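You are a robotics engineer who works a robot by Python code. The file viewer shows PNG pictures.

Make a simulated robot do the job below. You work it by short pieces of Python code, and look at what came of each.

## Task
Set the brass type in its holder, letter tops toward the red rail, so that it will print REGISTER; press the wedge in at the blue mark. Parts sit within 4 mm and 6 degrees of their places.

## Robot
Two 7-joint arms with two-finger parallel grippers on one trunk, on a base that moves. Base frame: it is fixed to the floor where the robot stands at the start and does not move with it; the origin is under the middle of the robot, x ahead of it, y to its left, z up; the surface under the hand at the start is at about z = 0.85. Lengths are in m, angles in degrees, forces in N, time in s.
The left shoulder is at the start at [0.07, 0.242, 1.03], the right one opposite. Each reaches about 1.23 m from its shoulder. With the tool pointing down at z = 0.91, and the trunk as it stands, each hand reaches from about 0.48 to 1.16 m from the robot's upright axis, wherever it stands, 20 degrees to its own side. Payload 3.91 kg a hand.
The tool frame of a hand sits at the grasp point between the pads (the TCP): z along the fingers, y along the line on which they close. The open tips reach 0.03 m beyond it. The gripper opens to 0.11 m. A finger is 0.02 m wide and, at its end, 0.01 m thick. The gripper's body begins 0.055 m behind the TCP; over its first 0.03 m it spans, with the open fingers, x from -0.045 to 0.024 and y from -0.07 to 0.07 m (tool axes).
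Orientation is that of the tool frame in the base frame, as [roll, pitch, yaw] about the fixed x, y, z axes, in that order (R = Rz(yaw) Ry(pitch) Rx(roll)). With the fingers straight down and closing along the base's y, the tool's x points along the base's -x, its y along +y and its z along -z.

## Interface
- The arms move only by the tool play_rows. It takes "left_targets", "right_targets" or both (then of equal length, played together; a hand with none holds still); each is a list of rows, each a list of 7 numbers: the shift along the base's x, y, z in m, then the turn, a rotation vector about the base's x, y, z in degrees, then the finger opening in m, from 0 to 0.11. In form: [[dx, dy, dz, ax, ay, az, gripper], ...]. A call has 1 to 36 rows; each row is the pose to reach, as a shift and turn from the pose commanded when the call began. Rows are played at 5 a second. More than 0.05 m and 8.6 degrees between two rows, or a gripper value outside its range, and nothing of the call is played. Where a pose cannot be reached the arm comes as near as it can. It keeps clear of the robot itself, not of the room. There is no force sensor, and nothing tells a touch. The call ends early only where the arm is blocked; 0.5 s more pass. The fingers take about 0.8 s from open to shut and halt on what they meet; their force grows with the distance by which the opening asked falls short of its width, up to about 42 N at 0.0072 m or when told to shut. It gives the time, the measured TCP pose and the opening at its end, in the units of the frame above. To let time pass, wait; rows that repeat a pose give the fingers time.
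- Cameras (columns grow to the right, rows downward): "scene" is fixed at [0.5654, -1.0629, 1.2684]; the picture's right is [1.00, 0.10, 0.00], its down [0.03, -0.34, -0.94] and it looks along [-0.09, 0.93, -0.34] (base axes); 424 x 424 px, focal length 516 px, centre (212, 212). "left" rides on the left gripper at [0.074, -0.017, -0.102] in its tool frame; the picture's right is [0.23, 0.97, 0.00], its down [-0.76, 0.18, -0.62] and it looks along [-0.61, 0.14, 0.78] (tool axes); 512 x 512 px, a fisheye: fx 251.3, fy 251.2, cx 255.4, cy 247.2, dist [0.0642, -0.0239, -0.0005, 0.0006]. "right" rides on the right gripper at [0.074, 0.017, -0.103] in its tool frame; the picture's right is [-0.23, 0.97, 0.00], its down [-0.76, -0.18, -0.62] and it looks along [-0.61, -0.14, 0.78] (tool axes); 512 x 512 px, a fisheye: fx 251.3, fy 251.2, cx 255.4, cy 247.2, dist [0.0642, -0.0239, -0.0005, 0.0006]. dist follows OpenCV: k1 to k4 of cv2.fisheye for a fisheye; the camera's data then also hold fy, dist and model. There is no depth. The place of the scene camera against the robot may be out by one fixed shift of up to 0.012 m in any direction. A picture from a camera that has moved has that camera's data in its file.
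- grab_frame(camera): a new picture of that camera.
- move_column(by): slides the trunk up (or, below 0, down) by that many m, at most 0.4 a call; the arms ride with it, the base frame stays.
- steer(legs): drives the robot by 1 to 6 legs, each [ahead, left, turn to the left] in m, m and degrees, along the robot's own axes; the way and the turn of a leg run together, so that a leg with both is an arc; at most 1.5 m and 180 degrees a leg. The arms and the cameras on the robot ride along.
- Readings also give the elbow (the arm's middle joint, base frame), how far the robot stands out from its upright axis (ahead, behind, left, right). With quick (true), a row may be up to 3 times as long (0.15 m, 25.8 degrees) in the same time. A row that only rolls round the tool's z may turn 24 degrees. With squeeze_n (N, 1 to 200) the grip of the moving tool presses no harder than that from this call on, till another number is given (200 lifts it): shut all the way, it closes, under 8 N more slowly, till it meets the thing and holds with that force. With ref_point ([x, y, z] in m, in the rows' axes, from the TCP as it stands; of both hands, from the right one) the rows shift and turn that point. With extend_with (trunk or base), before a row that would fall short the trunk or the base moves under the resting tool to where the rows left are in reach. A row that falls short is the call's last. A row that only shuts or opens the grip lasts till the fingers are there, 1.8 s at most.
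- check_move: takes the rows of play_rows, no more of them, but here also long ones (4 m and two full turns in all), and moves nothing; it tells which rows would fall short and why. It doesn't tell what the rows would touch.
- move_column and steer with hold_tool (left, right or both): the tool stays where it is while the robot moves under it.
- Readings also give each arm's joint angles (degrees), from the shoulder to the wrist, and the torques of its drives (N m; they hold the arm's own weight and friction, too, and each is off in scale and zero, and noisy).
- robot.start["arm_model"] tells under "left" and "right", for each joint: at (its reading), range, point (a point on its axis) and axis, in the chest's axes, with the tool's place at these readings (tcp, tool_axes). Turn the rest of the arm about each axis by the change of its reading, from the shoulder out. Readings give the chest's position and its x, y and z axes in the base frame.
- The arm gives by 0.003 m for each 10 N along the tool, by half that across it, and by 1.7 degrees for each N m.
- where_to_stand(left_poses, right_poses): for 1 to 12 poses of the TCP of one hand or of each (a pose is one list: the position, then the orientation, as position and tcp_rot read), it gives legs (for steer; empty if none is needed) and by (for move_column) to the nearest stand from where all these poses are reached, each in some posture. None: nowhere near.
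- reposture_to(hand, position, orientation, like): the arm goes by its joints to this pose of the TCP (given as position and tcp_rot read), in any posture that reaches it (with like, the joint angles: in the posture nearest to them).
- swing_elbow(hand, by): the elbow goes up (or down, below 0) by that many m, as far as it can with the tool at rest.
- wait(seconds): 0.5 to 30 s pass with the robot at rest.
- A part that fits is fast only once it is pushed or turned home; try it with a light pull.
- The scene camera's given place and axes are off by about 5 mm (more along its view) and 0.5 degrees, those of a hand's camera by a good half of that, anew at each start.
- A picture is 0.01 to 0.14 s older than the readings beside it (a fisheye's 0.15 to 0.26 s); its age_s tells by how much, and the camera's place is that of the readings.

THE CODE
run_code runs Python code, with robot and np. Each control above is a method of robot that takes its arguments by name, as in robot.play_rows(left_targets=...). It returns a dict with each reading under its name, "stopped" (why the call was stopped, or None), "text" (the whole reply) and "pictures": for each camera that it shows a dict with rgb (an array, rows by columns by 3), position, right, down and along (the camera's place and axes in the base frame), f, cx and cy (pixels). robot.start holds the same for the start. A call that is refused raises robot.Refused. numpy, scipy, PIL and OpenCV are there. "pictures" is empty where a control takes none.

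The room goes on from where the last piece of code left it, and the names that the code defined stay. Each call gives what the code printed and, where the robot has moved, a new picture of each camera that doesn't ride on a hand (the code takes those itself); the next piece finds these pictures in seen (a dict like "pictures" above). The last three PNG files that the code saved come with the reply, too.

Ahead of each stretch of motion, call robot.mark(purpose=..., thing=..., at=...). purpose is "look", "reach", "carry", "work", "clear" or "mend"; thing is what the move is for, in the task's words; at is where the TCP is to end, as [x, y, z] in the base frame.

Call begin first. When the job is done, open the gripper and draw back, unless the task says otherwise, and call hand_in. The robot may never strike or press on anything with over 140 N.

Request:
begin()

```text
The code runs in /workdir/runs/start0.
time: 0.0
left_position: [0.7222, 0.4256, 1.1613]
left_tcp_rot: [180.0, -0.1, -180.0]
left_finger_gap: 0.1102
left_joint angles: [108.6, 60.1, -78.6, 97.5, 103.6, -115.4, 41.5]
left_joint torques: [39.49, -9.51, 18.6, -2.42, 0.2, -0.07, -0.02]
left_elbow: [0.3528, 0.6949, 1.1305]
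right_position: [0.7284, -0.3528, 1.1428]
right_tcp_rot: [-179.9, 0.0, -179.9]
right_finger_gap: 0.1099
right_joint angles: [102.9, 55.3, -73.0, 100.0, -77.2, 115.3, -131.3]
right_joint torques: [38.49, -4.1, 15.88, -3.22, -0.01, 0.29, 0.53]
right_elbow: [0.3965, -0.6671, 1.1163]
trunk travel left (down, up): [-0.475, 0.465]
robot x, y, heading: [-0.001, 0.0018, 0.0]
stands out: [0.796, 0.27, 0.782, 0.759]
chest position: [0.0096, 0.0006, 1.0278]
chest axes: [[1.0, 0.0, -0.0089], [0.0, 1.0, -0.0004], [0.0089, 0.0004, 1.0]]
at 0 s; pictures: scene
```

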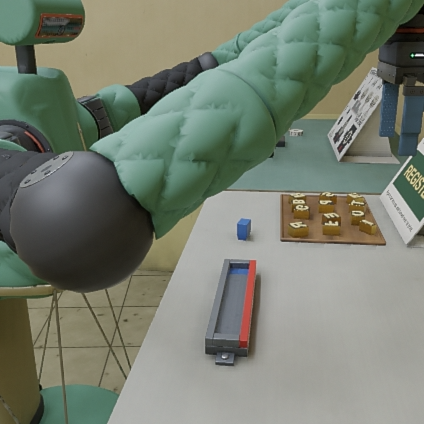

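```python
from PIL import Image
import json
print({k:v for k,v in robot.start.items() if k not in ('pictures','text','arm_model')})
print(robot.start['arm_model'])
pics={}
for c in ['scene','left','right']:
    r=robot.grab_frame(camera=c)
    p=r['pictures'][c]
    pics[c]=p
    print(c,{k:v for k,v in p.items() if k!='rgb'})
    im=Image.fromarray(p['rgb'])
    im.resize((im.width*2,im.height*2),Image.LANCZOS).save(f'{c}0.png')
```

```text
{'stopped': None, 'time': 0.0, 'left_position': [0.7222, 0.4256, 1.1613], 'left_tcp_rot': [180.0, -0.1, -180.0], 'left_finger_gap': 0.1102, 'left_joint angles': [108.6, 60.1, -78.6, 97.5, 103.6, -115.4, 41.5], 'left_joint torques': [39.49, -9.51, 18.6, -2.42, 0.2, -0.07, -0.02], 'left_elbow': [0.3528, 0.6949, 1.1305], 'right_position': [0.7284, -0.3528, 1.1428], 'right_tcp_rot': [-179.9, 0.0, -179.9], 'right_finger_gap': 0.1099, 'right_joint angles': [102.9, 55.3, -73.0, 100.0, -77.2, 115.3, -131.3], 'right_joint torques': [38.49, -4.1, 15.88, -3.22, -0.01, 0.29, 0.53], 'right_elbow': [0.3965, -0.6671, 1.1163], 'trunk travel left (down, up)': [-0.475, 0.465], 'robot x, y, heading': [-0.001, 0.0018, 0.0], 'stands out': [0.796, 0.27, 0.782, 0.759], 'chest position': [0.0096, 0.0006, 1.0278], 'chest axes': [[1.0, 0.0, -0.0089], [0.0, 1.0, -0.0004], [0.0089, 0.0004, 1.0]]}
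{'left': {'at': [108.62, 60.1, -78.6, 97.53, 103.65, -115.37, 41.45], 'range': [[-66.0, 170.0], [-23.0, 147.0], [-147.0, 147.0], [2.0, 144.0], [-164.0, 164.0], [-115.0, 115.0], [-172.0, 172.0]], 'point': [[0.0608, 0.1555, 0.0013], [0.0608, 0.2421, 0.0014], [0.1372, 0.3828, 0.0279], [0.3429, 0.6927, 0.1071], [0.4709, 0.6267, 0.1856], [0.6983, 0.4236, 0.3348], [0.6993, 0.4236, 0.2798]], 'axis': [[0.0, -1.0, -0.0004], [-0.3277, -0.0003, 0.9448], [-0.471, -0.8668, -0.1637], [0.483, -0.0982, -0.8701], [-0.67, 0.5983, -0.4395], [-0.6618, -0.7496, -0.0116], [-0.0168, -0.0006, 0.9999]], 'slides': [False, False, False, False, False, False, False], 'tcp': [0.7015, 0.4237, 0.1448], 'tool_axes': [[-0.9999, -0.0001, -0.0168], [-0.0001, 1.0, 0.0006], [0.0168, 0.0006, -0.9999]]}, 'right': {'at': [102.95, 55.29, -72.97, 100.03, -77.2, 115.33, -131.3], 'range': [[-66.0, 170.0], [-23.0, 147.0], [-147.0, 147.0], [2.0, 144.0], [-164.0, 164.0], [-115.0, 115.0], [-172.0, 172.0]], 'point': [[0.0608, -0.1562, 0.0012], [0.0608, -0.2429, 0.0012], [0.1507, -0.3762, 0.0227], [0.3862, -0.6672, 0.0901], [0.505, -0.5853, 0.1679], [0.705, -0.3547, 0.3165], [0.7059, -0.3547, 0.2615]], 'axis': [[0.0, -1.0, -0.0004], [0.2327, 0.0003, -0.9725], [0.5538, -0.8221, 0.1323], [-0.4567, -0.1671, 0.8738], [0.5891, 0.6792, 0.4378], [-0.7512, 0.6599, -0.0129], [0.017, -0.0001, -0.9999]], 'slides': [False, False, False, False, False, False, False], 'tcp': [0.7082, -0.3548, 0.1265], 'tool_axes': [[-0.9999, 0.0, -0.017], [0.0, 1.0, -0.0001], [0.017, -0.0001, -0.9999]]}}
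scene {'position': array([ 0.5654, -1.0629,  1.2684]), 'right': array([0.9952, 0.098 , 0.    ]), 'down': array([ 0.0337, -0.3422, -0.939 ]), 'along': array([-0.092 ,  0.9345, -0.3438]), 'f': 516.2, 'cx': 212.0, 'cy': 212.0, 'age_s': 0.067}
left {'position': array([0.6491, 0.4084, 1.2634]), 'right': array([-2.277e-01,  9.737e-01,  7.000e-04]), 'down': array([0.762 , 0.1778, 0.6226]), 'along': array([ 0.6062,  0.1423, -0.7825]), 'f': 251.3, 'cx': 255.4, 'cy': 247.2, 'fy': 251.2, 'dist': array([ 0.0642, -0.0239, -0.0005,  0.0006]), 'model': 'fisheye', 'age_s': 0.235}
right {'position': array([ 0.6561, -0.3362,  1.2448]), 'right': array([2.270e-01, 9.738e-01, 7.000e-04]), 'down': array([ 0.7622, -0.178 ,  0.6223]), 'along': array([ 0.6062, -0.1407, -0.7828]), 'f': 251.3, 'cx': 255.4, 'cy': 247.2, 'fy': 251.2, 'dist': array([ 0.0642, -0.0239, -0.0005,  0.0006]), 'model': 'fisheye', 'age_s': 0.189}
at 0 s; pictures: scene0.png, left0.png, right0.png
```

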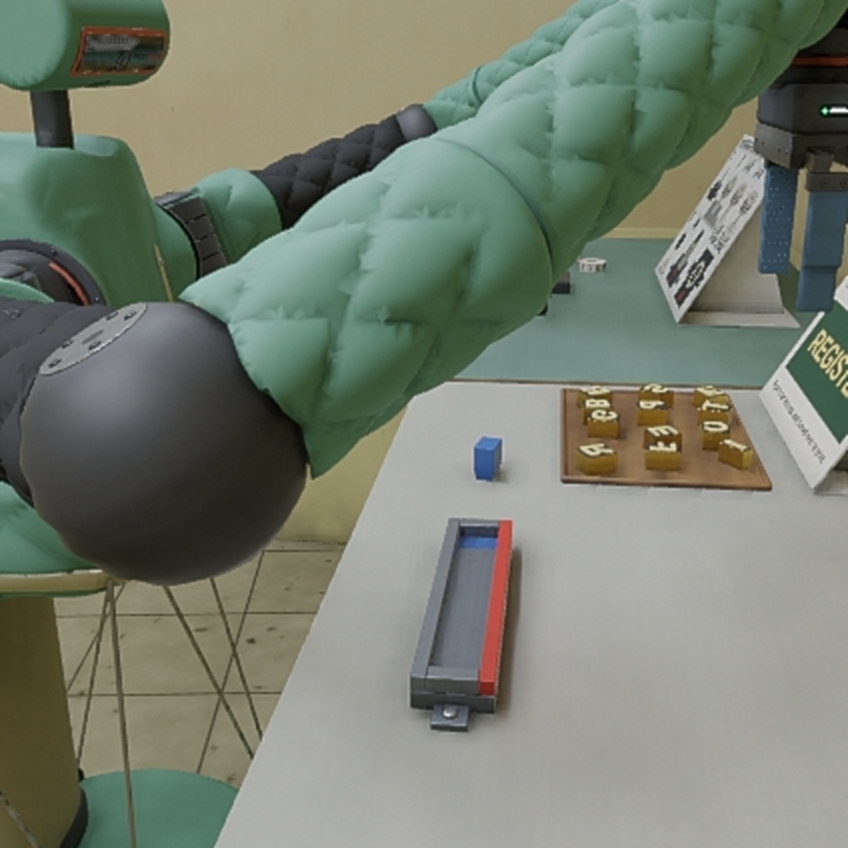

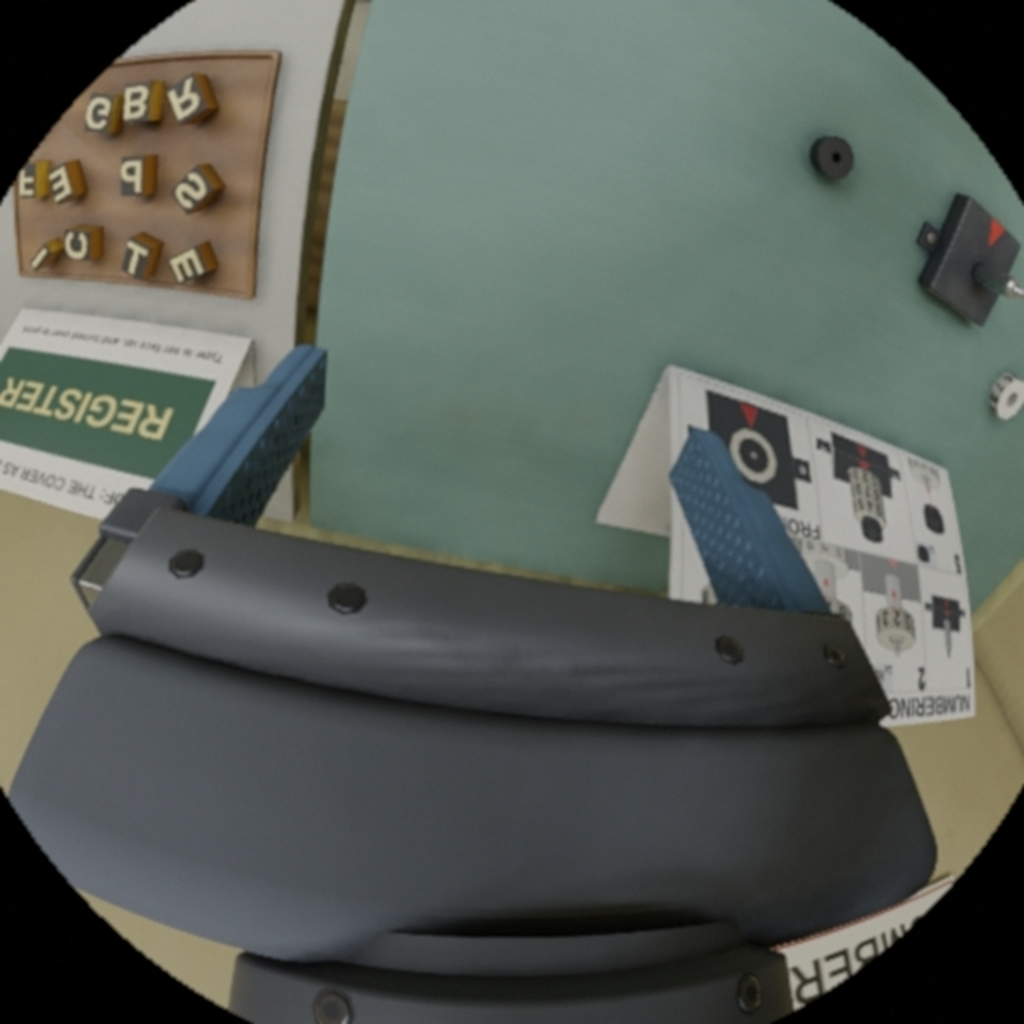

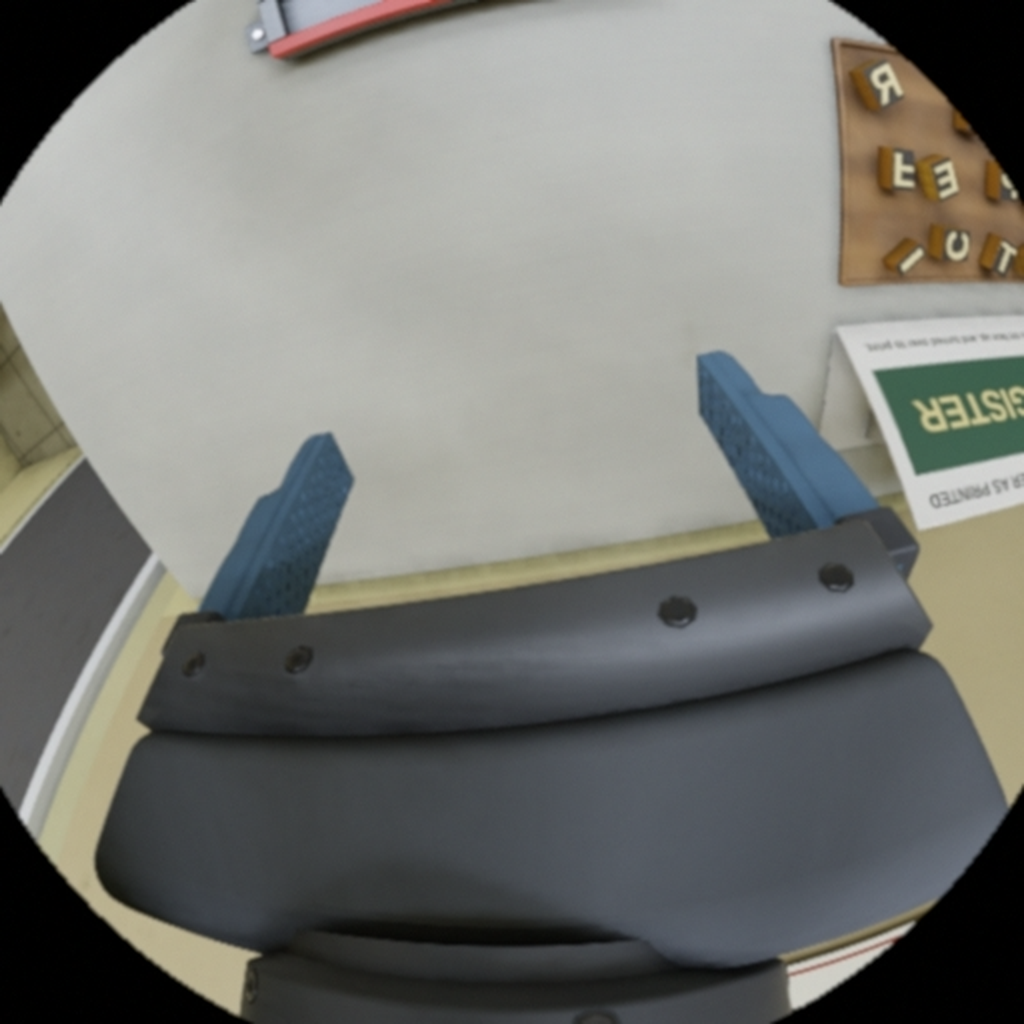

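```python
import cv2
from scipy.spatial.transform import Rotation as Rot
def proj(p,P):
    P=np.asarray(P,float)
    d=P-p['position']
    x=d@p['right'];y=d@p['down'];z=d@p['along']
    if p.get('model')=='fisheye':
        r=np.hypot(x,y)+1e-12
        th=np.arctan2(r,z);k=p['dist']
        td=th*(1+k[0]*th**2+k[1]*th**4+k[2]*th**6+k[3]*th**8)
        return np.stack([p['cx']+p['f']*td*x/r,p['cy']+p['fy']*td*y/r],-1)
    return np.stack([p['cx']+p['f']*x/z,p['cy']+p['f']*y/z],-1)
def ray(p,u,v):
    if p.get('model')=='fisheye':
        a=(u-p['cx'])/p['f'];b=(v-p['cy'])/p['fy']
        td=np.hypot(a,b)+1e-12;k=p['dist'];th=td
        for i in range(30):
            f=th*(1+k[0]*th**2+k[1]*th**4+k[2]*th**6+k[3]*th**8)-td
            df=1+3*k[0]*th**2+5*k[1]*th**4+7*k[2]*th**6+9*k[3]*th**8
            th-=f/df
        d=np.sin(th)*a/td*p['right']+np.sin(th)*b/td*p['down']+np.cos(th)*p['along']
    else:
        d=(u-p['cx'])/p['f']*p['right']+(v-p['cy'])/p['f']*p['down']+p['along']
    return d/np.linalg.norm(d)
def hit(p,u,v,z):
    d=ray(p,u,v);return p['position']+d*(z-p['position'][2])/d[2]
def tri(obs):
    A=np.zeros((3,3));b=np.zeros(3)
    for p,u,v in obs:
        d=ray(p,u,v);M=np.eye(3)-np.outer(d,d);A+=M;b+=M@p['position']
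    X=np.linalg.solve(A,b)
    return X,[np.round(proj(p,X)-[u,v],1) for p,u,v in obs]
def ortho(p,z,x0,x1,y0,y1,res=0.0005,grid=0.02,fn=None):
    # picture: up = +x, left = +y  (as robot sees)
    xs=np.arange(x1,x0,-res);ys=np.arange(y1,y0,-res)
    Y,X=np.meshgrid(ys,xs)
    uv=proj(p,np.stack([X,Y,np.full_like(X,z)],-1)).astype(np.float32)
    im=cv2.remap(np.ascontiguousarray(p['rgb']),uv[...,0],uv[...,1],cv2.INTER_CUBIC)
    if grid:
        for x in np.arange(np.ceil(x0/grid)*grid,x1,grid):
            r=int(round((x1-x)/res));cv2.line(im,(0,r),(8,r),(255,0,0),1);cv2.putText(im,f'{x:.2f}',(10,r+4),0,0.4,(255,0,0),1)
        for y in np.arange(np.ceil(y0/grid)*grid,y1,grid):
            c=int(round((y1-y)/res));cv2.line(im,(c,0),(c,8),(255,0,0),1);cv2.putText(im,f'{y:.2f}',(c-16,20),0,0.35,(255,0,0),1)
    if fn: Image.fromarray(im).save(fn)
    return im
def crop(p,u0,v0,u1,v1,s,fn):
    Image.fromarray(p['rgb'][v0:v1,u0:u1]).resize(((u1-u0)*s,(v1-v0)*s),Image.BICUBIC).save(fn)
ortho(pics['scene'],0.85,0.40,0.90,-0.45,0.25,0.0007,0.05,'a.png')
a=ortho(pics['left'],0.875,0.55,0.85,-0.1,0.25,0.0006,0.05)
b=ortho(pics['right'],0.875,0.55,0.85,-0.1,0.25,0.0006,0.05)
Image.fromarray(np.hstack([a,b])).save('b.png')
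crop(pics['scene'],190,170,424,380,5,'c.png')
```

```text
at 0 s; pictures: a.png, b.png, c.png
```

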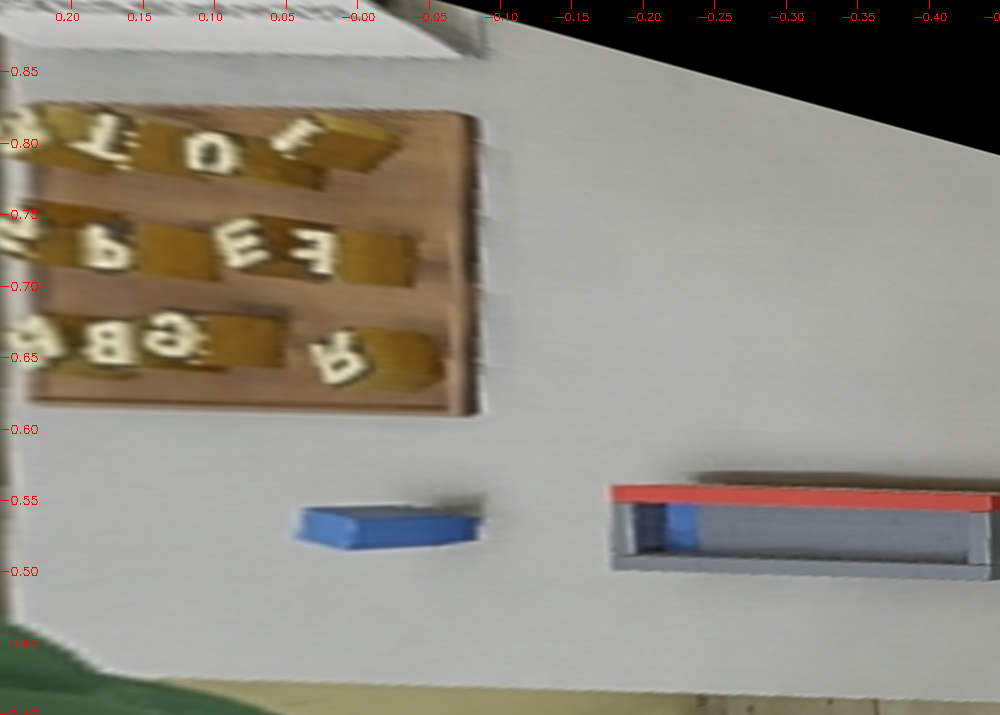

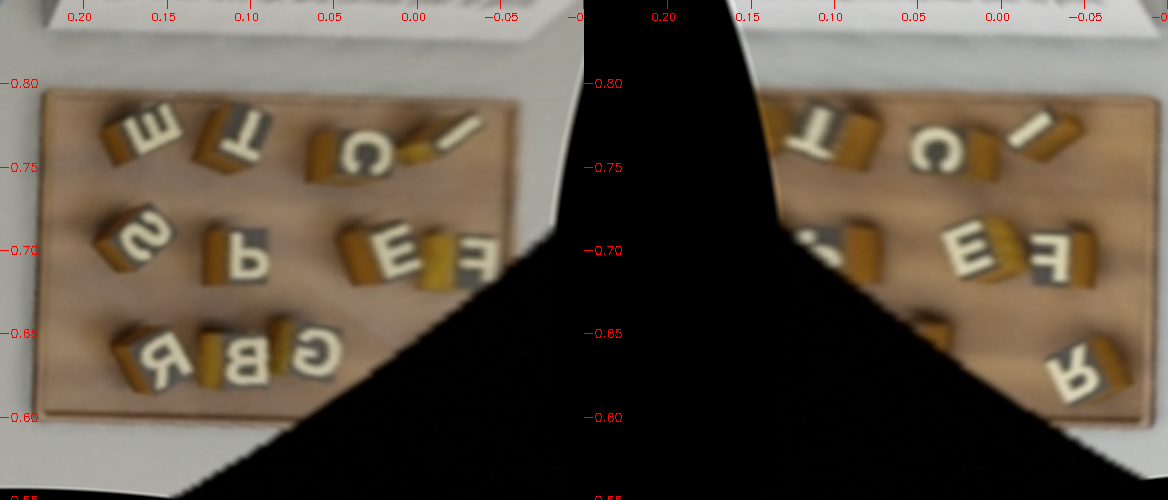

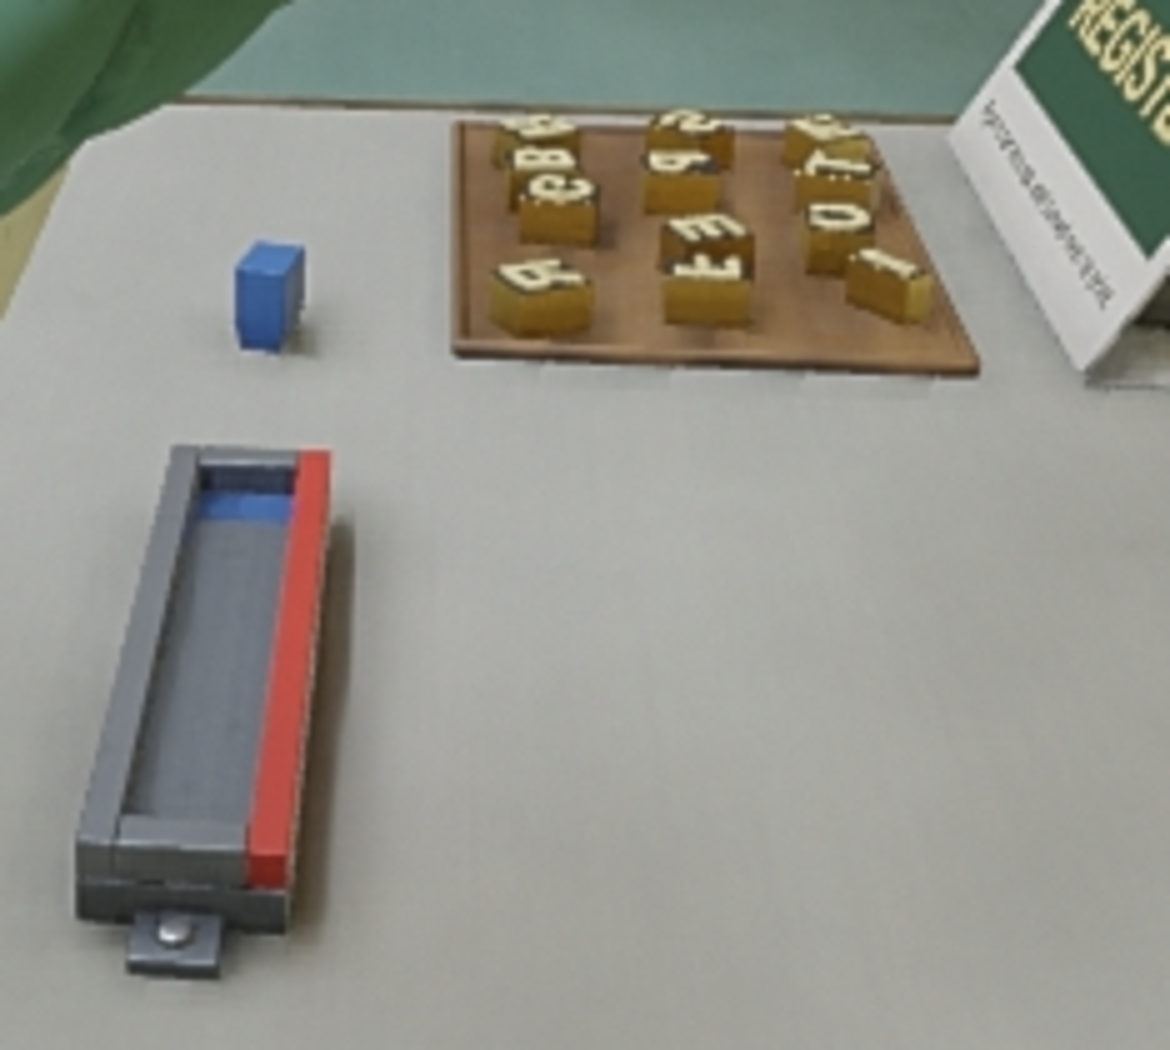

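```python
ortho(pics['right'],0.865,0.45,0.65,-0.5,-0.1,0.0004,0.02,'a.png')
a=Image.fromarray(pics['left']['rgb'][140:270,0:160]).rotate(180).resize((800,650),Image.BICUBIC)
b=Image.fromarray(pics['right']['rgb'][140:270,400:512]).rotate(180).resize((560,650),Image.BICUBIC)
Image.fromarray(np.hstack([np.array(a),np.array(b)])).save('b.png')
S=pics['scene']
def c5(X,Y): return (190+(X+.5)/5-.5,170+(Y+.5)/5-.5)
for n,(X,Y) in dict(redfar_out=(330,451),redfar_in=(301,451),rednear_out=(286,853),rednear_in=(250,853),greyfar=(172,446),greynear=(77,841),wtop1=(257,241),wtop2=(304,246),wtop3=(235,269),wtop4=(283,275)).items():
    print(n,[np.round(hit(S,*c5(X,Y),z),4) for z in (0.87,0.885)])
for n,(X,Y) in dict(wb1=(240,347),wb2=(278,351),hb1=(78,918),hb2=(286,932),tray=(455,357),tray2=(977,373)).items():
    print(n,np.round(hit(S,*c5(X,Y),0.85),4))
```

```text
redfar_out [array([ 0.5609, -0.2202,  0.87  ]), array([ 0.5611, -0.252 ,  0.885 ])]
redfar_in [array([ 0.5506, -0.2213,  0.87  ]), array([ 0.5512, -0.2529,  0.885 ])]
rednear_out [array([ 0.554 , -0.4718,  0.87  ]), array([ 0.5544, -0.494 ,  0.885 ])]
rednear_in [array([ 0.5444, -0.4727,  0.87  ]), array([ 0.5452, -0.4949,  0.885 ])]
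greyfar [array([ 0.5043, -0.2216,  0.87  ]), array([ 0.5066, -0.2533,  0.885 ])]
greynear [array([ 0.4977, -0.4717,  0.87  ]), array([ 0.5003, -0.4939,  0.885 ])]
wtop1 [array([ 0.5252, -0.0104,  0.87  ]), array([ 0.5268, -0.05  ,  0.885 ])]
wtop2 [array([ 0.5458, -0.0145,  0.87  ]), array([ 0.5465, -0.054 ,  0.885 ])]
wtop3 [array([ 0.5175, -0.0447,  0.87  ]), array([ 0.5193, -0.0831,  0.885 ])]
wtop4 [array([ 0.538 , -0.0497,  0.87  ]), array([ 0.539 , -0.0878,  0.885 ])]
wb1 [ 0.5219 -0.0817  0.85  ]
wb2 [ 0.5376 -0.0843  0.85  ]
hb1 [ 0.4986 -0.4781  0.85  ]
hb2 [ 0.5547 -0.4788  0.85  ]
tray [ 0.6099 -0.0835  0.85  ]
tray2 [ 0.8187 -0.0792  0.85  ]
at 0 s; pictures: a.png, b.png
```

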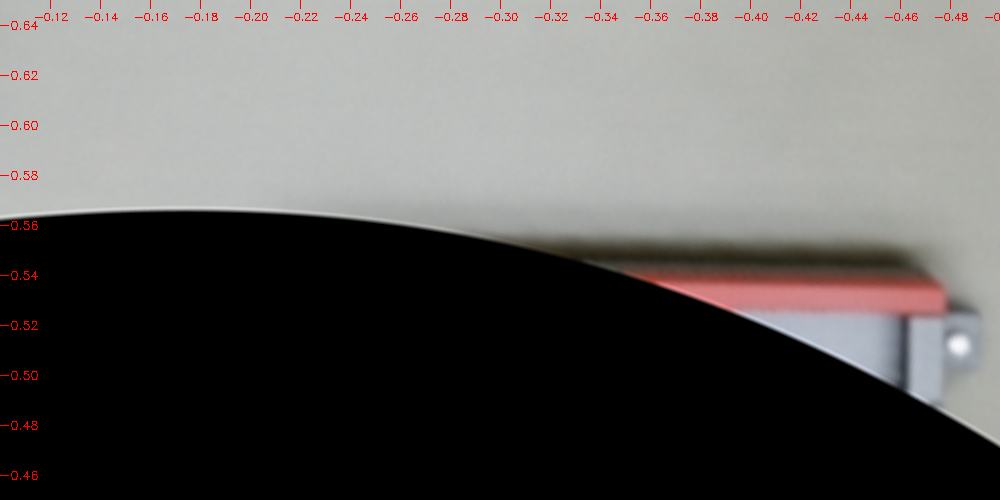

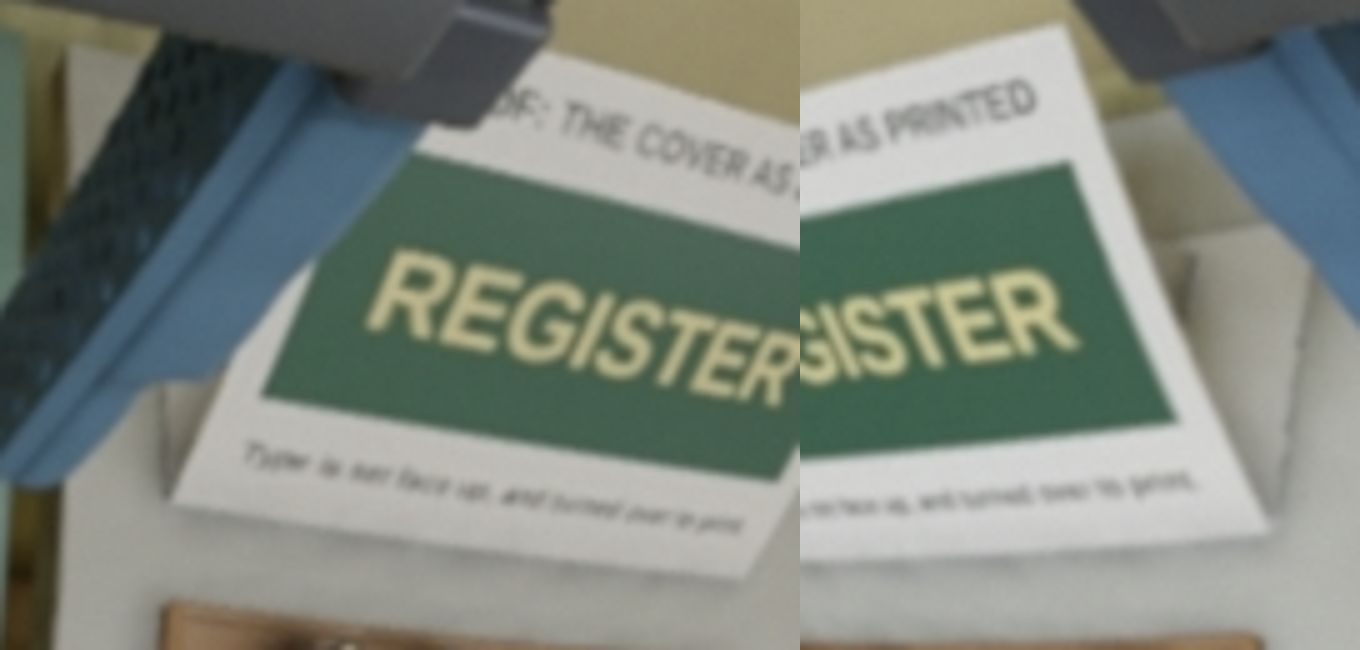

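```python
from scipy.interpolate import PchipInterpolator
cmd=dict(p=np.array(robot.start['right_position'],float),psi=0.0,g=0.11)
shots=[]
def snap(tag,cam='right'):
    r=robot.grab_frame(camera=cam);p=r['pictures'][cam]
    p['tag']=tag;p['cmd']=dict(cmd)
    for k in ('right_position','right_tcp_rot','right_finger_gap'):
        p[k]=r.get(k, last.get(k))
    shots.append(p);return p
last=dict(robot.start)
def plan(wps,vmax=0.04,wmax=8.0,minrows=3,ease=3):
    """wps: list of (x,y,z,psi,grip); smooth path, eased at both ends"""
    W=np.array([[*cmd['p'],cmd['psi'],cmd['g']]]+[list(w) for w in wps],float)
    d=np.diff(W,axis=0)
    T=np.maximum.reduce([np.linalg.norm(d[:,:3],axis=1)/vmax,np.abs(d[:,3])/wmax,np.full(len(d),0.3)])
    t=np.r_[0,np.cumsum(T)]
    s=np.linspace(0,t[-1],600)
    Q=PchipInterpolator(t,W,axis=0)(s) if len(W)>2 else W[0]+np.outer(s/t[-1],d[0])
    dq=np.diff(Q,axis=0)
    c=np.r_[0,np.cumsum(np.maximum(np.maximum(np.linalg.norm(dq[:,:3],axis=1)/vmax,np.abs(dq[:,3])/wmax),1e-6))]
    n=max(minrows,int(np.ceil(c[-1]+ease-1)))
    k=np.arange(n);v=np.minimum(1,np.minimum((k+1)/ease,(n-k)/ease)) if ease>0 else np.ones(n)
    u=np.cumsum(v)/v.sum()*c[-1]
    return np.stack([np.interp(u,c,Q[:,i]) for i in range(5)],1)
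def torows(Q):
    out=[]
    for q in Q:
        a=(q[3]-cmd['psi']+180)%360-180
        out.append([*map(float,q[:3]-cmd['p']),0.0,0.0,float(a),float(np.clip(q[4],0,0.11))])
    return out
def play(Q,**kw):
    global last
    Q=np.asarray(Q,float)
    for i in range(0,len(Q),36):
        q=Q[i:i+36]
        r=robot.play_rows(right_targets=torows(q),**kw)
        last=r
        cmd.update(p=q[-1,:3].copy(),psi=float(q[-1,3]),g=float(q[-1,4]))
        if r['stopped']:
            print('STOPPED',r['text']);raise RuntimeError('stopped')
    print('t',r['time'],'cmd',np.round(cmd['p'],4),round(cmd['psi'],1),'meas',r['right_position'],r['right_tcp_rot'],'gap',r['right_finger_gap'],'J',r['right_joint angles'])
    return r
def chk(wps):
    rows=[]
    prev=np.array([*cmd['p'],cmd['psi'],cmd['g']])
    for w in wps:
        w=np.array(w,float)
        n=int(np.ceil(abs(w[3]-prev[3])/100))or 1
        for i in range(1,n+1): rows.append(prev+(w-prev)*i/n)
        prev=w
    print(robot.check_move(right_targets=torows(rows))['text'])
chk([(0.52,-0.33,0.98,-90,.11),(0.635,0.15,0.96,-60,.05),(0.635,0.15,0.89,-60,.05),(0.51,-0.45,0.90,-90,.05),(0.70,0.015,0.89,-70,.05),(0.51,-0.42,0.90,-270,.05),(0.64,0.06,0.89,-280,.05)])
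```

```text
right hand would fall short: row 7, 8 (row 7: joint 7 at its end (1 is at the shoulder); short by 0.039 m and 44.0 degrees; another posture of the arm reaches the last pose; with extend_with the robot looks for a place from which the rows are in reach)
at 0 s; pictures: scene
```

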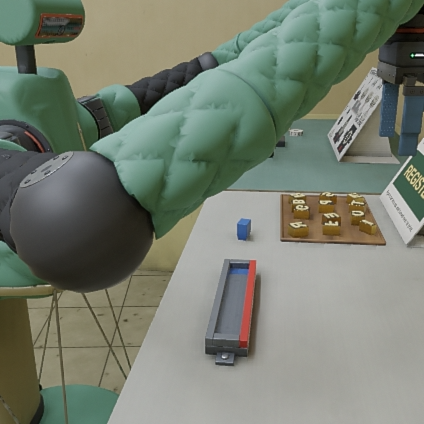

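```python
def chk(wps,step=40):
    rows=[]
    prev=np.array([*cmd['p'],cmd['psi'],cmd['g']])
    for w in wps:
        w=np.array(w,float)
        n=int(np.ceil(abs(w[3]-prev[3])/step))or 1
        for i in range(1,n+1): rows.append(prev+(w-prev)*i/n)
        prev=w
    R=[[*map(float,q[:3]-cmd['p']),0.,0.,float(q[3]-cmd['psi']),float(q[4])] for q in rows]
    print([round(q[3]) for q in rows]);print(robot.check_move(right_targets=R)['text'])
for pos in [(0.51,-0.44,0.90),(0.51,-0.26,0.90),(0.64,0.06,0.89),(0.77,0.12,0.89)]:
    print(pos)
    chk([(*pos,-40,.05),(*pos,-360,.05)])
    chk([(*pos,-40,.05),(*pos,160,.05)])
```

```text
(0.51, -0.44, 0.9)
[-40, -80, -120, -160, -200, -240, -280, -320, -360]
right hand would fall short: row 8, 9 (row 8: joint 7 at its end (1 is at the shoulder); short by 0.0 m and 15.0 degrees; another posture of the arm reaches the last pose; with extend_with the robot looks for a place from which the rows are in reach)
[-40, 0, 40, 80, 120, 160]
right hand would fall short: row 4, 5, 6 (row 4: joint 7 at its end (1 is at the shoulder); short by 0.0 m and 41.0 degrees; another posture of the arm reaches the last pose; with extend_with the robot looks for a place from which the rows are in reach)
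(0.51, -0.26, 0.9)
[-40, -80, -120, -160, -200, -240, -280, -320, -360]
right hand would fall short: row 8, 9 (row 8: joint 3, 7 at its end (1 is at the shoulder); short by 0.001 m and 32.0 degrees; another posture of the arm reaches the last pose; with extend_with the robot looks for a place from which the rows are in reach)
[-40, 0, 40, 80, 120, 160]
right hand would fall short: row 4, 5, 6 (row 4: joint 7 at its end (1 is at the shoulder); short by 0.001 m and 15.0 degrees; another posture of the arm reaches the last pose; with extend_with the robot looks for a place from which the rows are in reach)
(0.64, 0.06, 0.89)
[-40, -80, -120, -160, -200, -240, -280, -320, -360]
right hand would fall short: row 8, 9 (row 8: joint 3, 7 at its end (1 is at the shoulder); short by 0.002 m and 18.0 degrees; another posture of the arm reaches the last pose; with extend_with the robot looks for a place from which the rows are in reach)
[-40, 0, 40, 80, 120, 160]
right hand would fall short: row 5, 6 (row 5: joint 7 at its end (1 is at the shoulder); short by 0.001 m and 41.0 degrees; another posture of the arm reaches the last pose; with extend_with the robot looks for a place from which the rows are in reach)
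(0.77, 0.12, 0.89)
[-40, -80, -120, -160, -200, -240, -280, -320, -360]
right hand would fall short: row 8, 9 (row 8: joint 3, 7 at its end (1 is at the shoulder); short by 0.001 m and 13.0 degrees; another posture of the arm reaches the last pose; with extend_with the robot looks for a place from which the rows are in reach)
[-40, 0, 40, 80, 120, 160]
right hand would fall short: row 4, 5, 6 (row 4: joint 7 at its end (1 is at the shoulder); short by 0.002 m and 13.0 degrees; another posture of the arm reaches the last pose; with extend_with the robot looks for a place from which the rows are in reach)
at 0 s; pictures: scene
```

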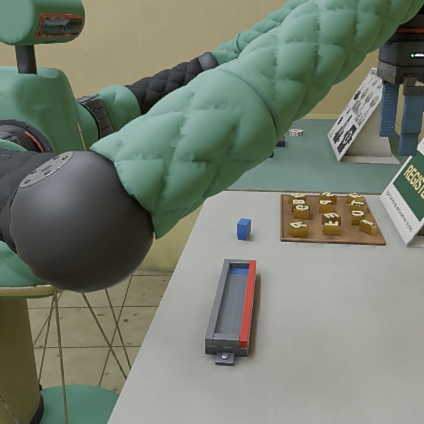

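```python
def torows(Q):
    return [[*map(float,q[:3]-cmd['p']),0.0,0.0,float(q[3]-cmd['psi']),float(np.clip(q[4],0,0.11))] for q in Q]
pics['right'].update(tag='start',right_position=robot.start['right_position'],right_tcp_rot=robot.start['right_tcp_rot'],right_finger_gap=.11);shots.append(pics['right'])
robot.mark(purpose='look',thing='holder, on the way to the type',at=[0.545,-0.33,0.97])
play(plan([(0.545,-0.33,0.97,-65,0.11)]))
p=snap('holder1')
print({k:v for k,v in p.items() if k!='rgb'})
Image.fromarray(p['rgb']).resize((1024,1024),Image.BICUBIC).save('a.png')
ortho(p,0.872,0.45,0.58,-0.52,-0.18,0.00025,0.02,'b.png')
```

```text
t 3.4 cmd [ 0.545 -0.33   0.97 ] -65.0 meas [0.5443, -0.3322, 0.9702] [179.9, -0.3, 115.2] gap 0.1099 J [108.5, 72.2, -92.6, 132.0, -76.0, 97.0, -54.5]
{'position': array([ 0.529 , -0.2585,  1.0724]), 'right': array([0.9781, 0.2079, 0.001 ]), 'down': array([ 0.1626, -0.7676,  0.62  ]), 'along': array([ 0.1296, -0.6063, -0.7846]), 'f': 251.3, 'cx': 255.4, 'cy': 247.2, 'fy': 251.2, 'dist': array([ 0.0642, -0.0239, -0.0005,  0.0006]), 'model': 'fisheye', 'age_s': 0.169, 'tag': 'holder1', 'cmd': {'p': array([ 0.545, -0.33 ,  0.97 ]), 'psi': -65.0, 'g': 0.11}, 'right_position': [0.5443, -0.3322, 0.9702], 'right_tcp_rot': [179.9, -0.3, 115.2], 'right_finger_gap': 0.1099}
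at 3 s; pictures: scene, a.png, b.png
```

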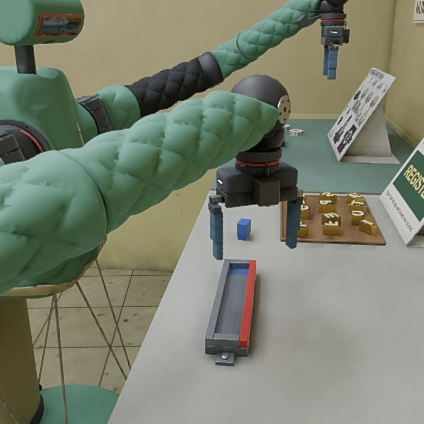

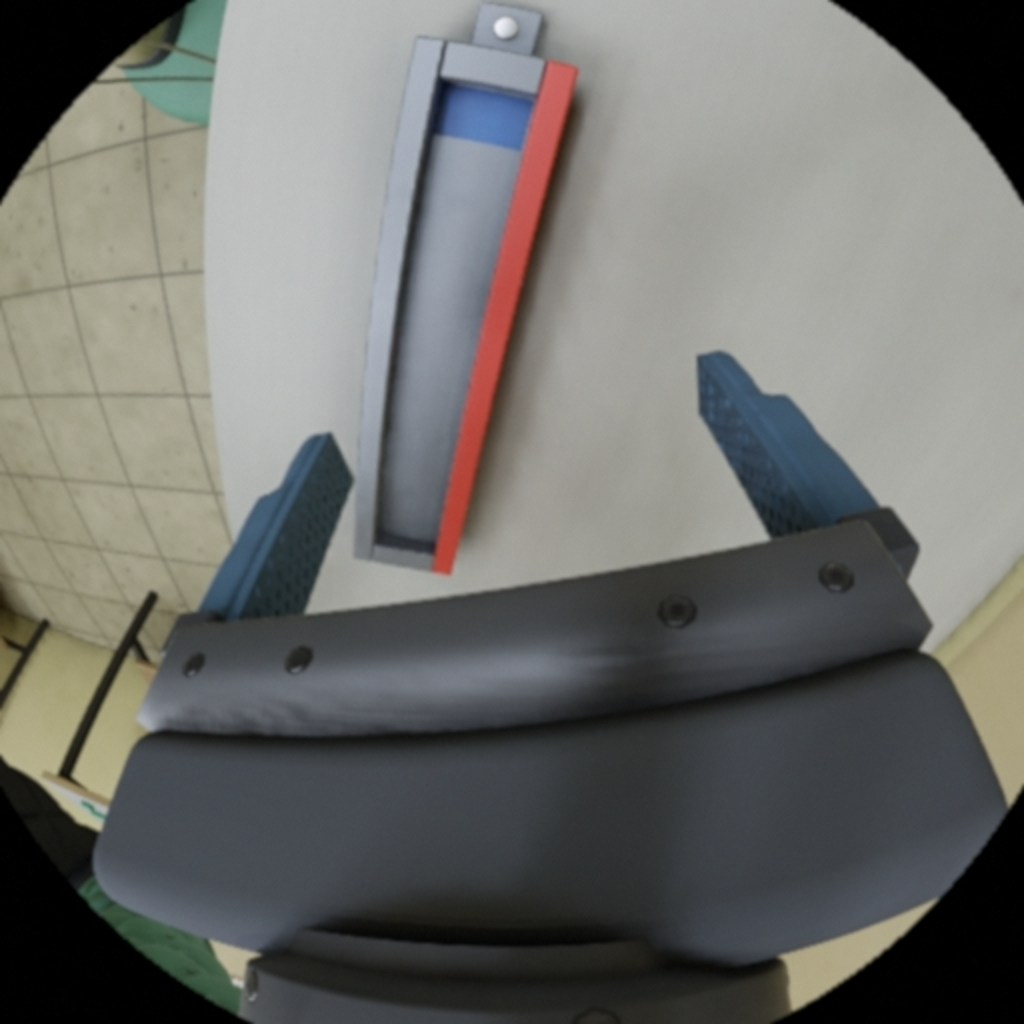

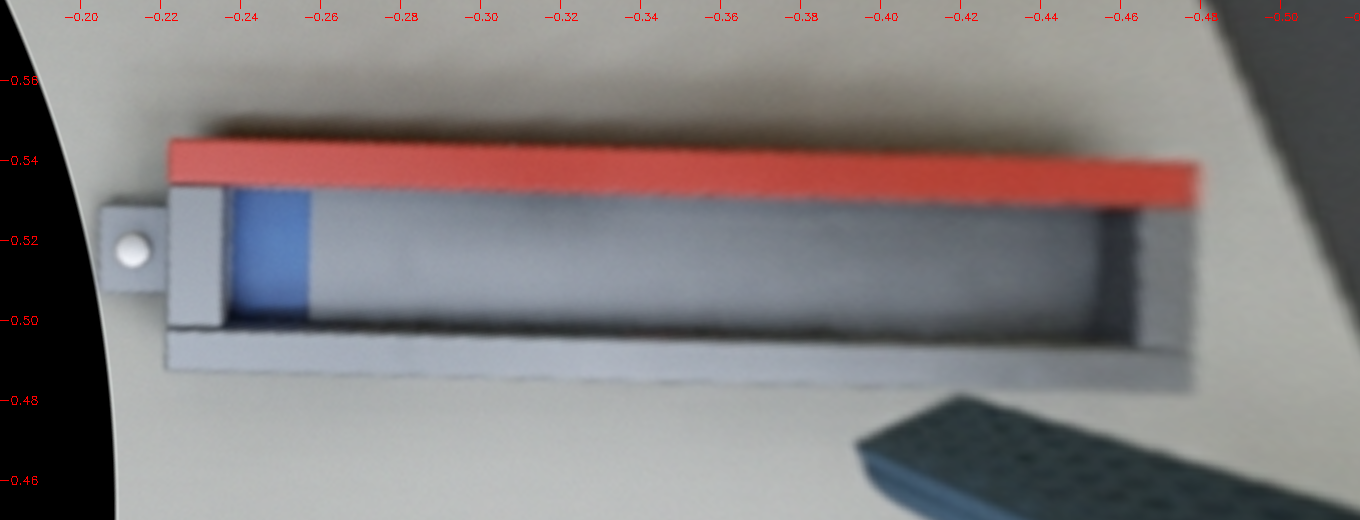

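```python
robot.mark(purpose='reach',thing='type R',at=[0.636,0.155,0.955])
play(plan([(0.636,0.155,0.955,-60,0.06)]))
p=snap('preR1')
Image.fromarray(p['rgb']).resize((1024,1024),Image.BICUBIC).save('a.png')
ortho(p,0.878,0.57,0.82,-0.08,0.22,0.0003,0.02,'b.png')
```

```text
t 7.6 cmd [0.636 0.155 0.955] -60.0 meas [0.6363, 0.1525, 0.9564] [-179.7, -0.1, 119.9] gap 0.06 J [104.2, 15.3, -92.1, 105.2, -76.6, 88.0, -30.6]
at 8 s; pictures: scene, a.png, b.png
```

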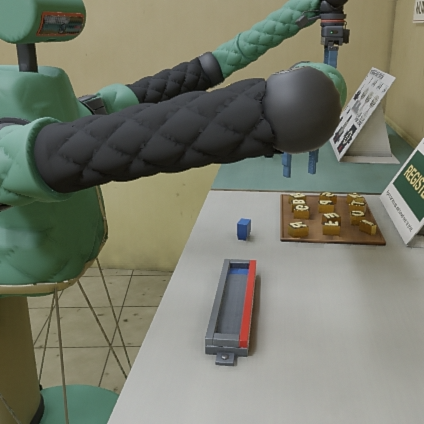

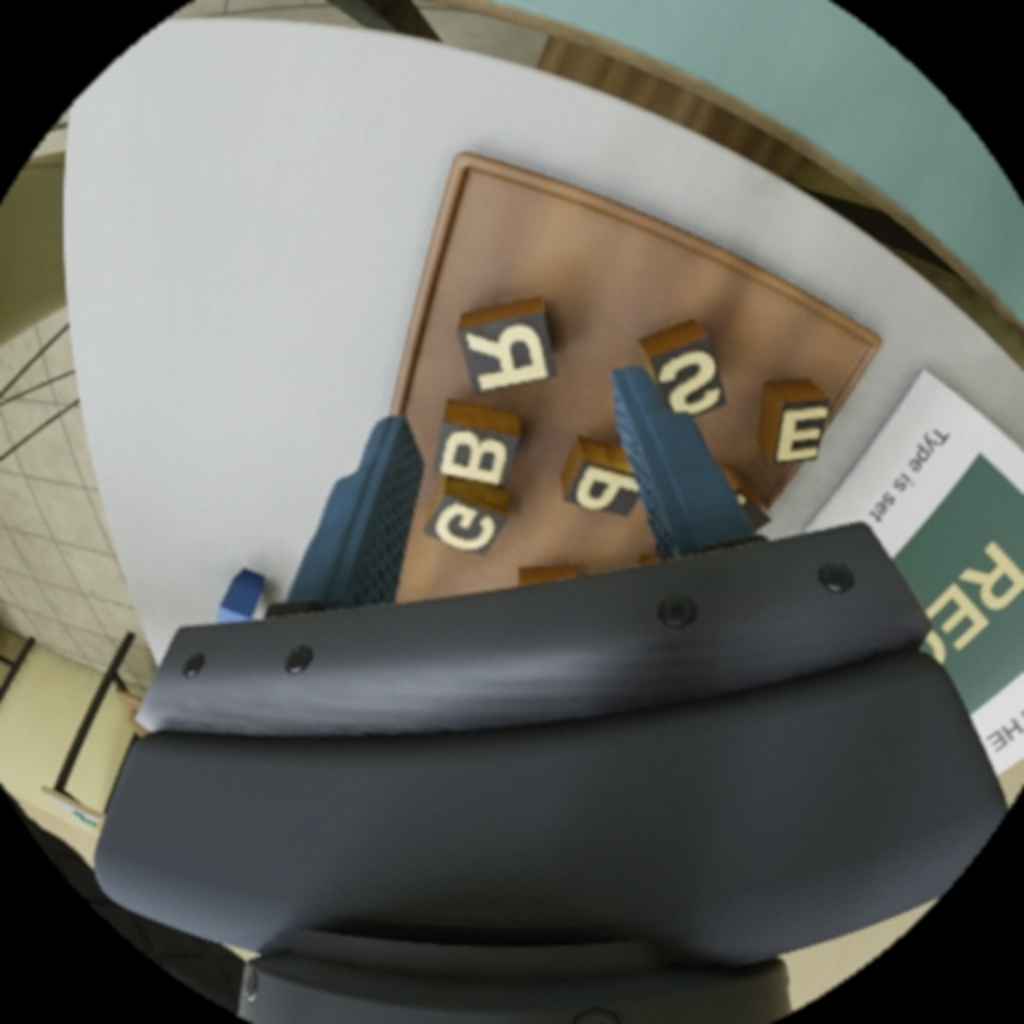

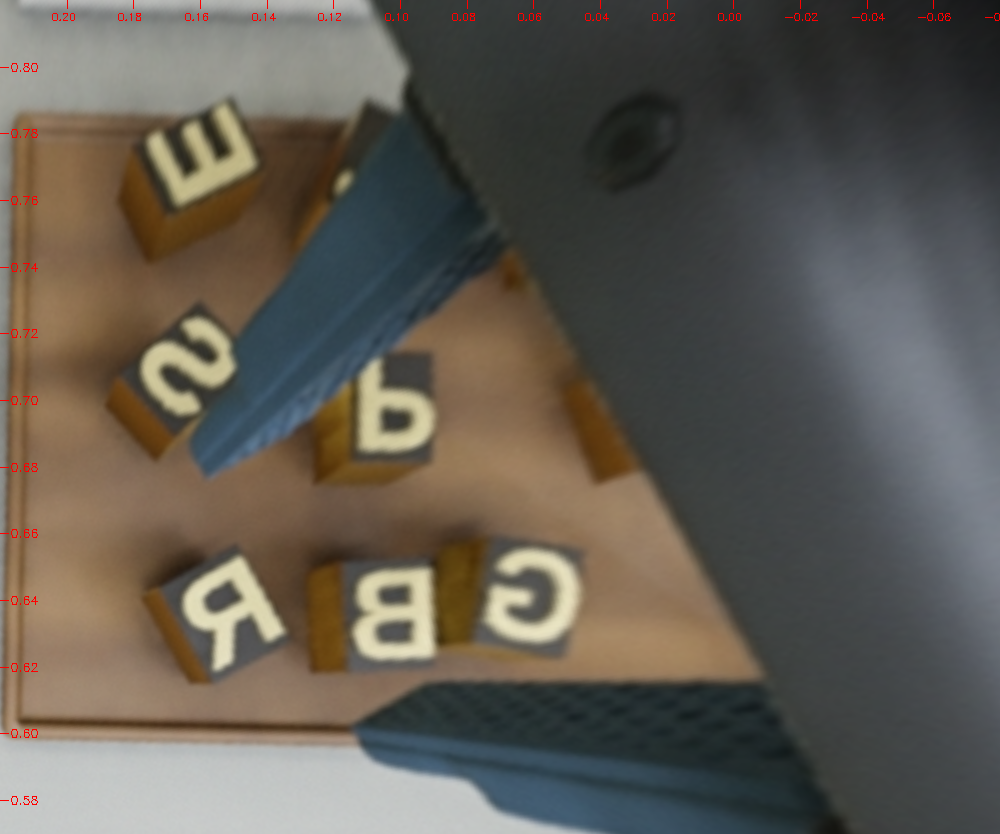

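```python
def toolT(p):
    return np.array(p['right_position'],float),Rot.from_euler('xyz',p['right_tcp_rot'],degrees=True).as_matrix()
def camtool(p):
    t,R=toolT(p)
    return R.T@(p['position']-t),R.T@np.stack([p['right'],p['down'],p['along']],1)
for s in shots: 
    a,b=camtool(s);print(s['tag'],np.round(a,4),np.round(b.T,4).tolist())
def zoom(p,u0,v0,u1,v1,s,pts=(),lines=(),gain=1.0,tick=10):
    im=cv2.resize(np.clip(p['rgb'][v0:v1,u0:u1]*gain,0,255).astype(np.uint8),None,fx=s,fy=s,interpolation=cv2.INTER_CUBIC)
    f=lambda uv:(int(round((uv[0]-u0+.5)*s-.5)),int(round((uv[1]-v0+.5)*s-.5)))
    for u in range(-(-u0//tick)*tick,u1,tick):
        x=f((u,0))[0];cv2.line(im,(x,0),(x,8),(255,0,0),1);cv2.putText(im,str(u),(x-12,20),0,0.35,(255,0,0),1)
    for v in range(-(-v0//tick)*tick,v1,tick):
        y=f((0,v))[1];cv2.line(im,(0,y),(8,y),(255,0,0),1);cv2.putText(im,str(v),(10,y+4),0,0.35,(255,0,0),1)
    for P in pts: cv2.circle(im,f(proj(p,P)),3,(255,0,0),1)
    for L in lines:
        L=np.array(L)
        for a,b in zip(L[:-1],L[1:]):
            uv=proj(p,np.linspace(a,b,20))
            for i in range(0,19,2): cv2.line(im,f(uv[i]),f(uv[i+1]),(0,255,0),1)
    return im
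def fingerlines(p):
    t,R=toolT(p);g=p['right_finger_gap']/2;out=[]
    for s in (-1,1):
        out.append([t+R@np.array(q) for q in [(.01,s*g,-.02),(.01,s*g,.03),(-.01,s*g,.03),(-.01,s*g,-.02)]])
        out.append([t+R@np.array(q) for q in [(.01,s*g,.03),(.01,s*(g+.01),.03),(.01,s*(g+.01),0)]])
    return out
Image.fromarray(zoom(shots[1],120,160,400,300,5,lines=fingerlines(shots[1]),gain=1.4)).save('a.png')
Image.fromarray(zoom(shots[2],150,140,380,290,6,lines=fingerlines(shots[2]),gain=1.3)).save('b.png')
```

```text
start [ 0.0723  0.0165 -0.102 ] [[-0.2287, 0.9734, -0.0024], [-0.7619, -0.1804, -0.622], [-0.606, -0.1404, 0.783]]
holder1 [ 0.0737  0.0177 -0.1018] [[-0.2283, 0.9735, -0.0005], [-0.7605, -0.1786, -0.6243], [-0.6079, -0.1422, 0.7812]]
preR1 [ 0.0726  0.0186 -0.1021] [[-0.2274, 0.9738, 0.0002], [-0.7611, -0.1775, -0.6239], [-0.6076, -0.1421, 0.7815]]
at 8 s; pictures: a.png, b.png
```

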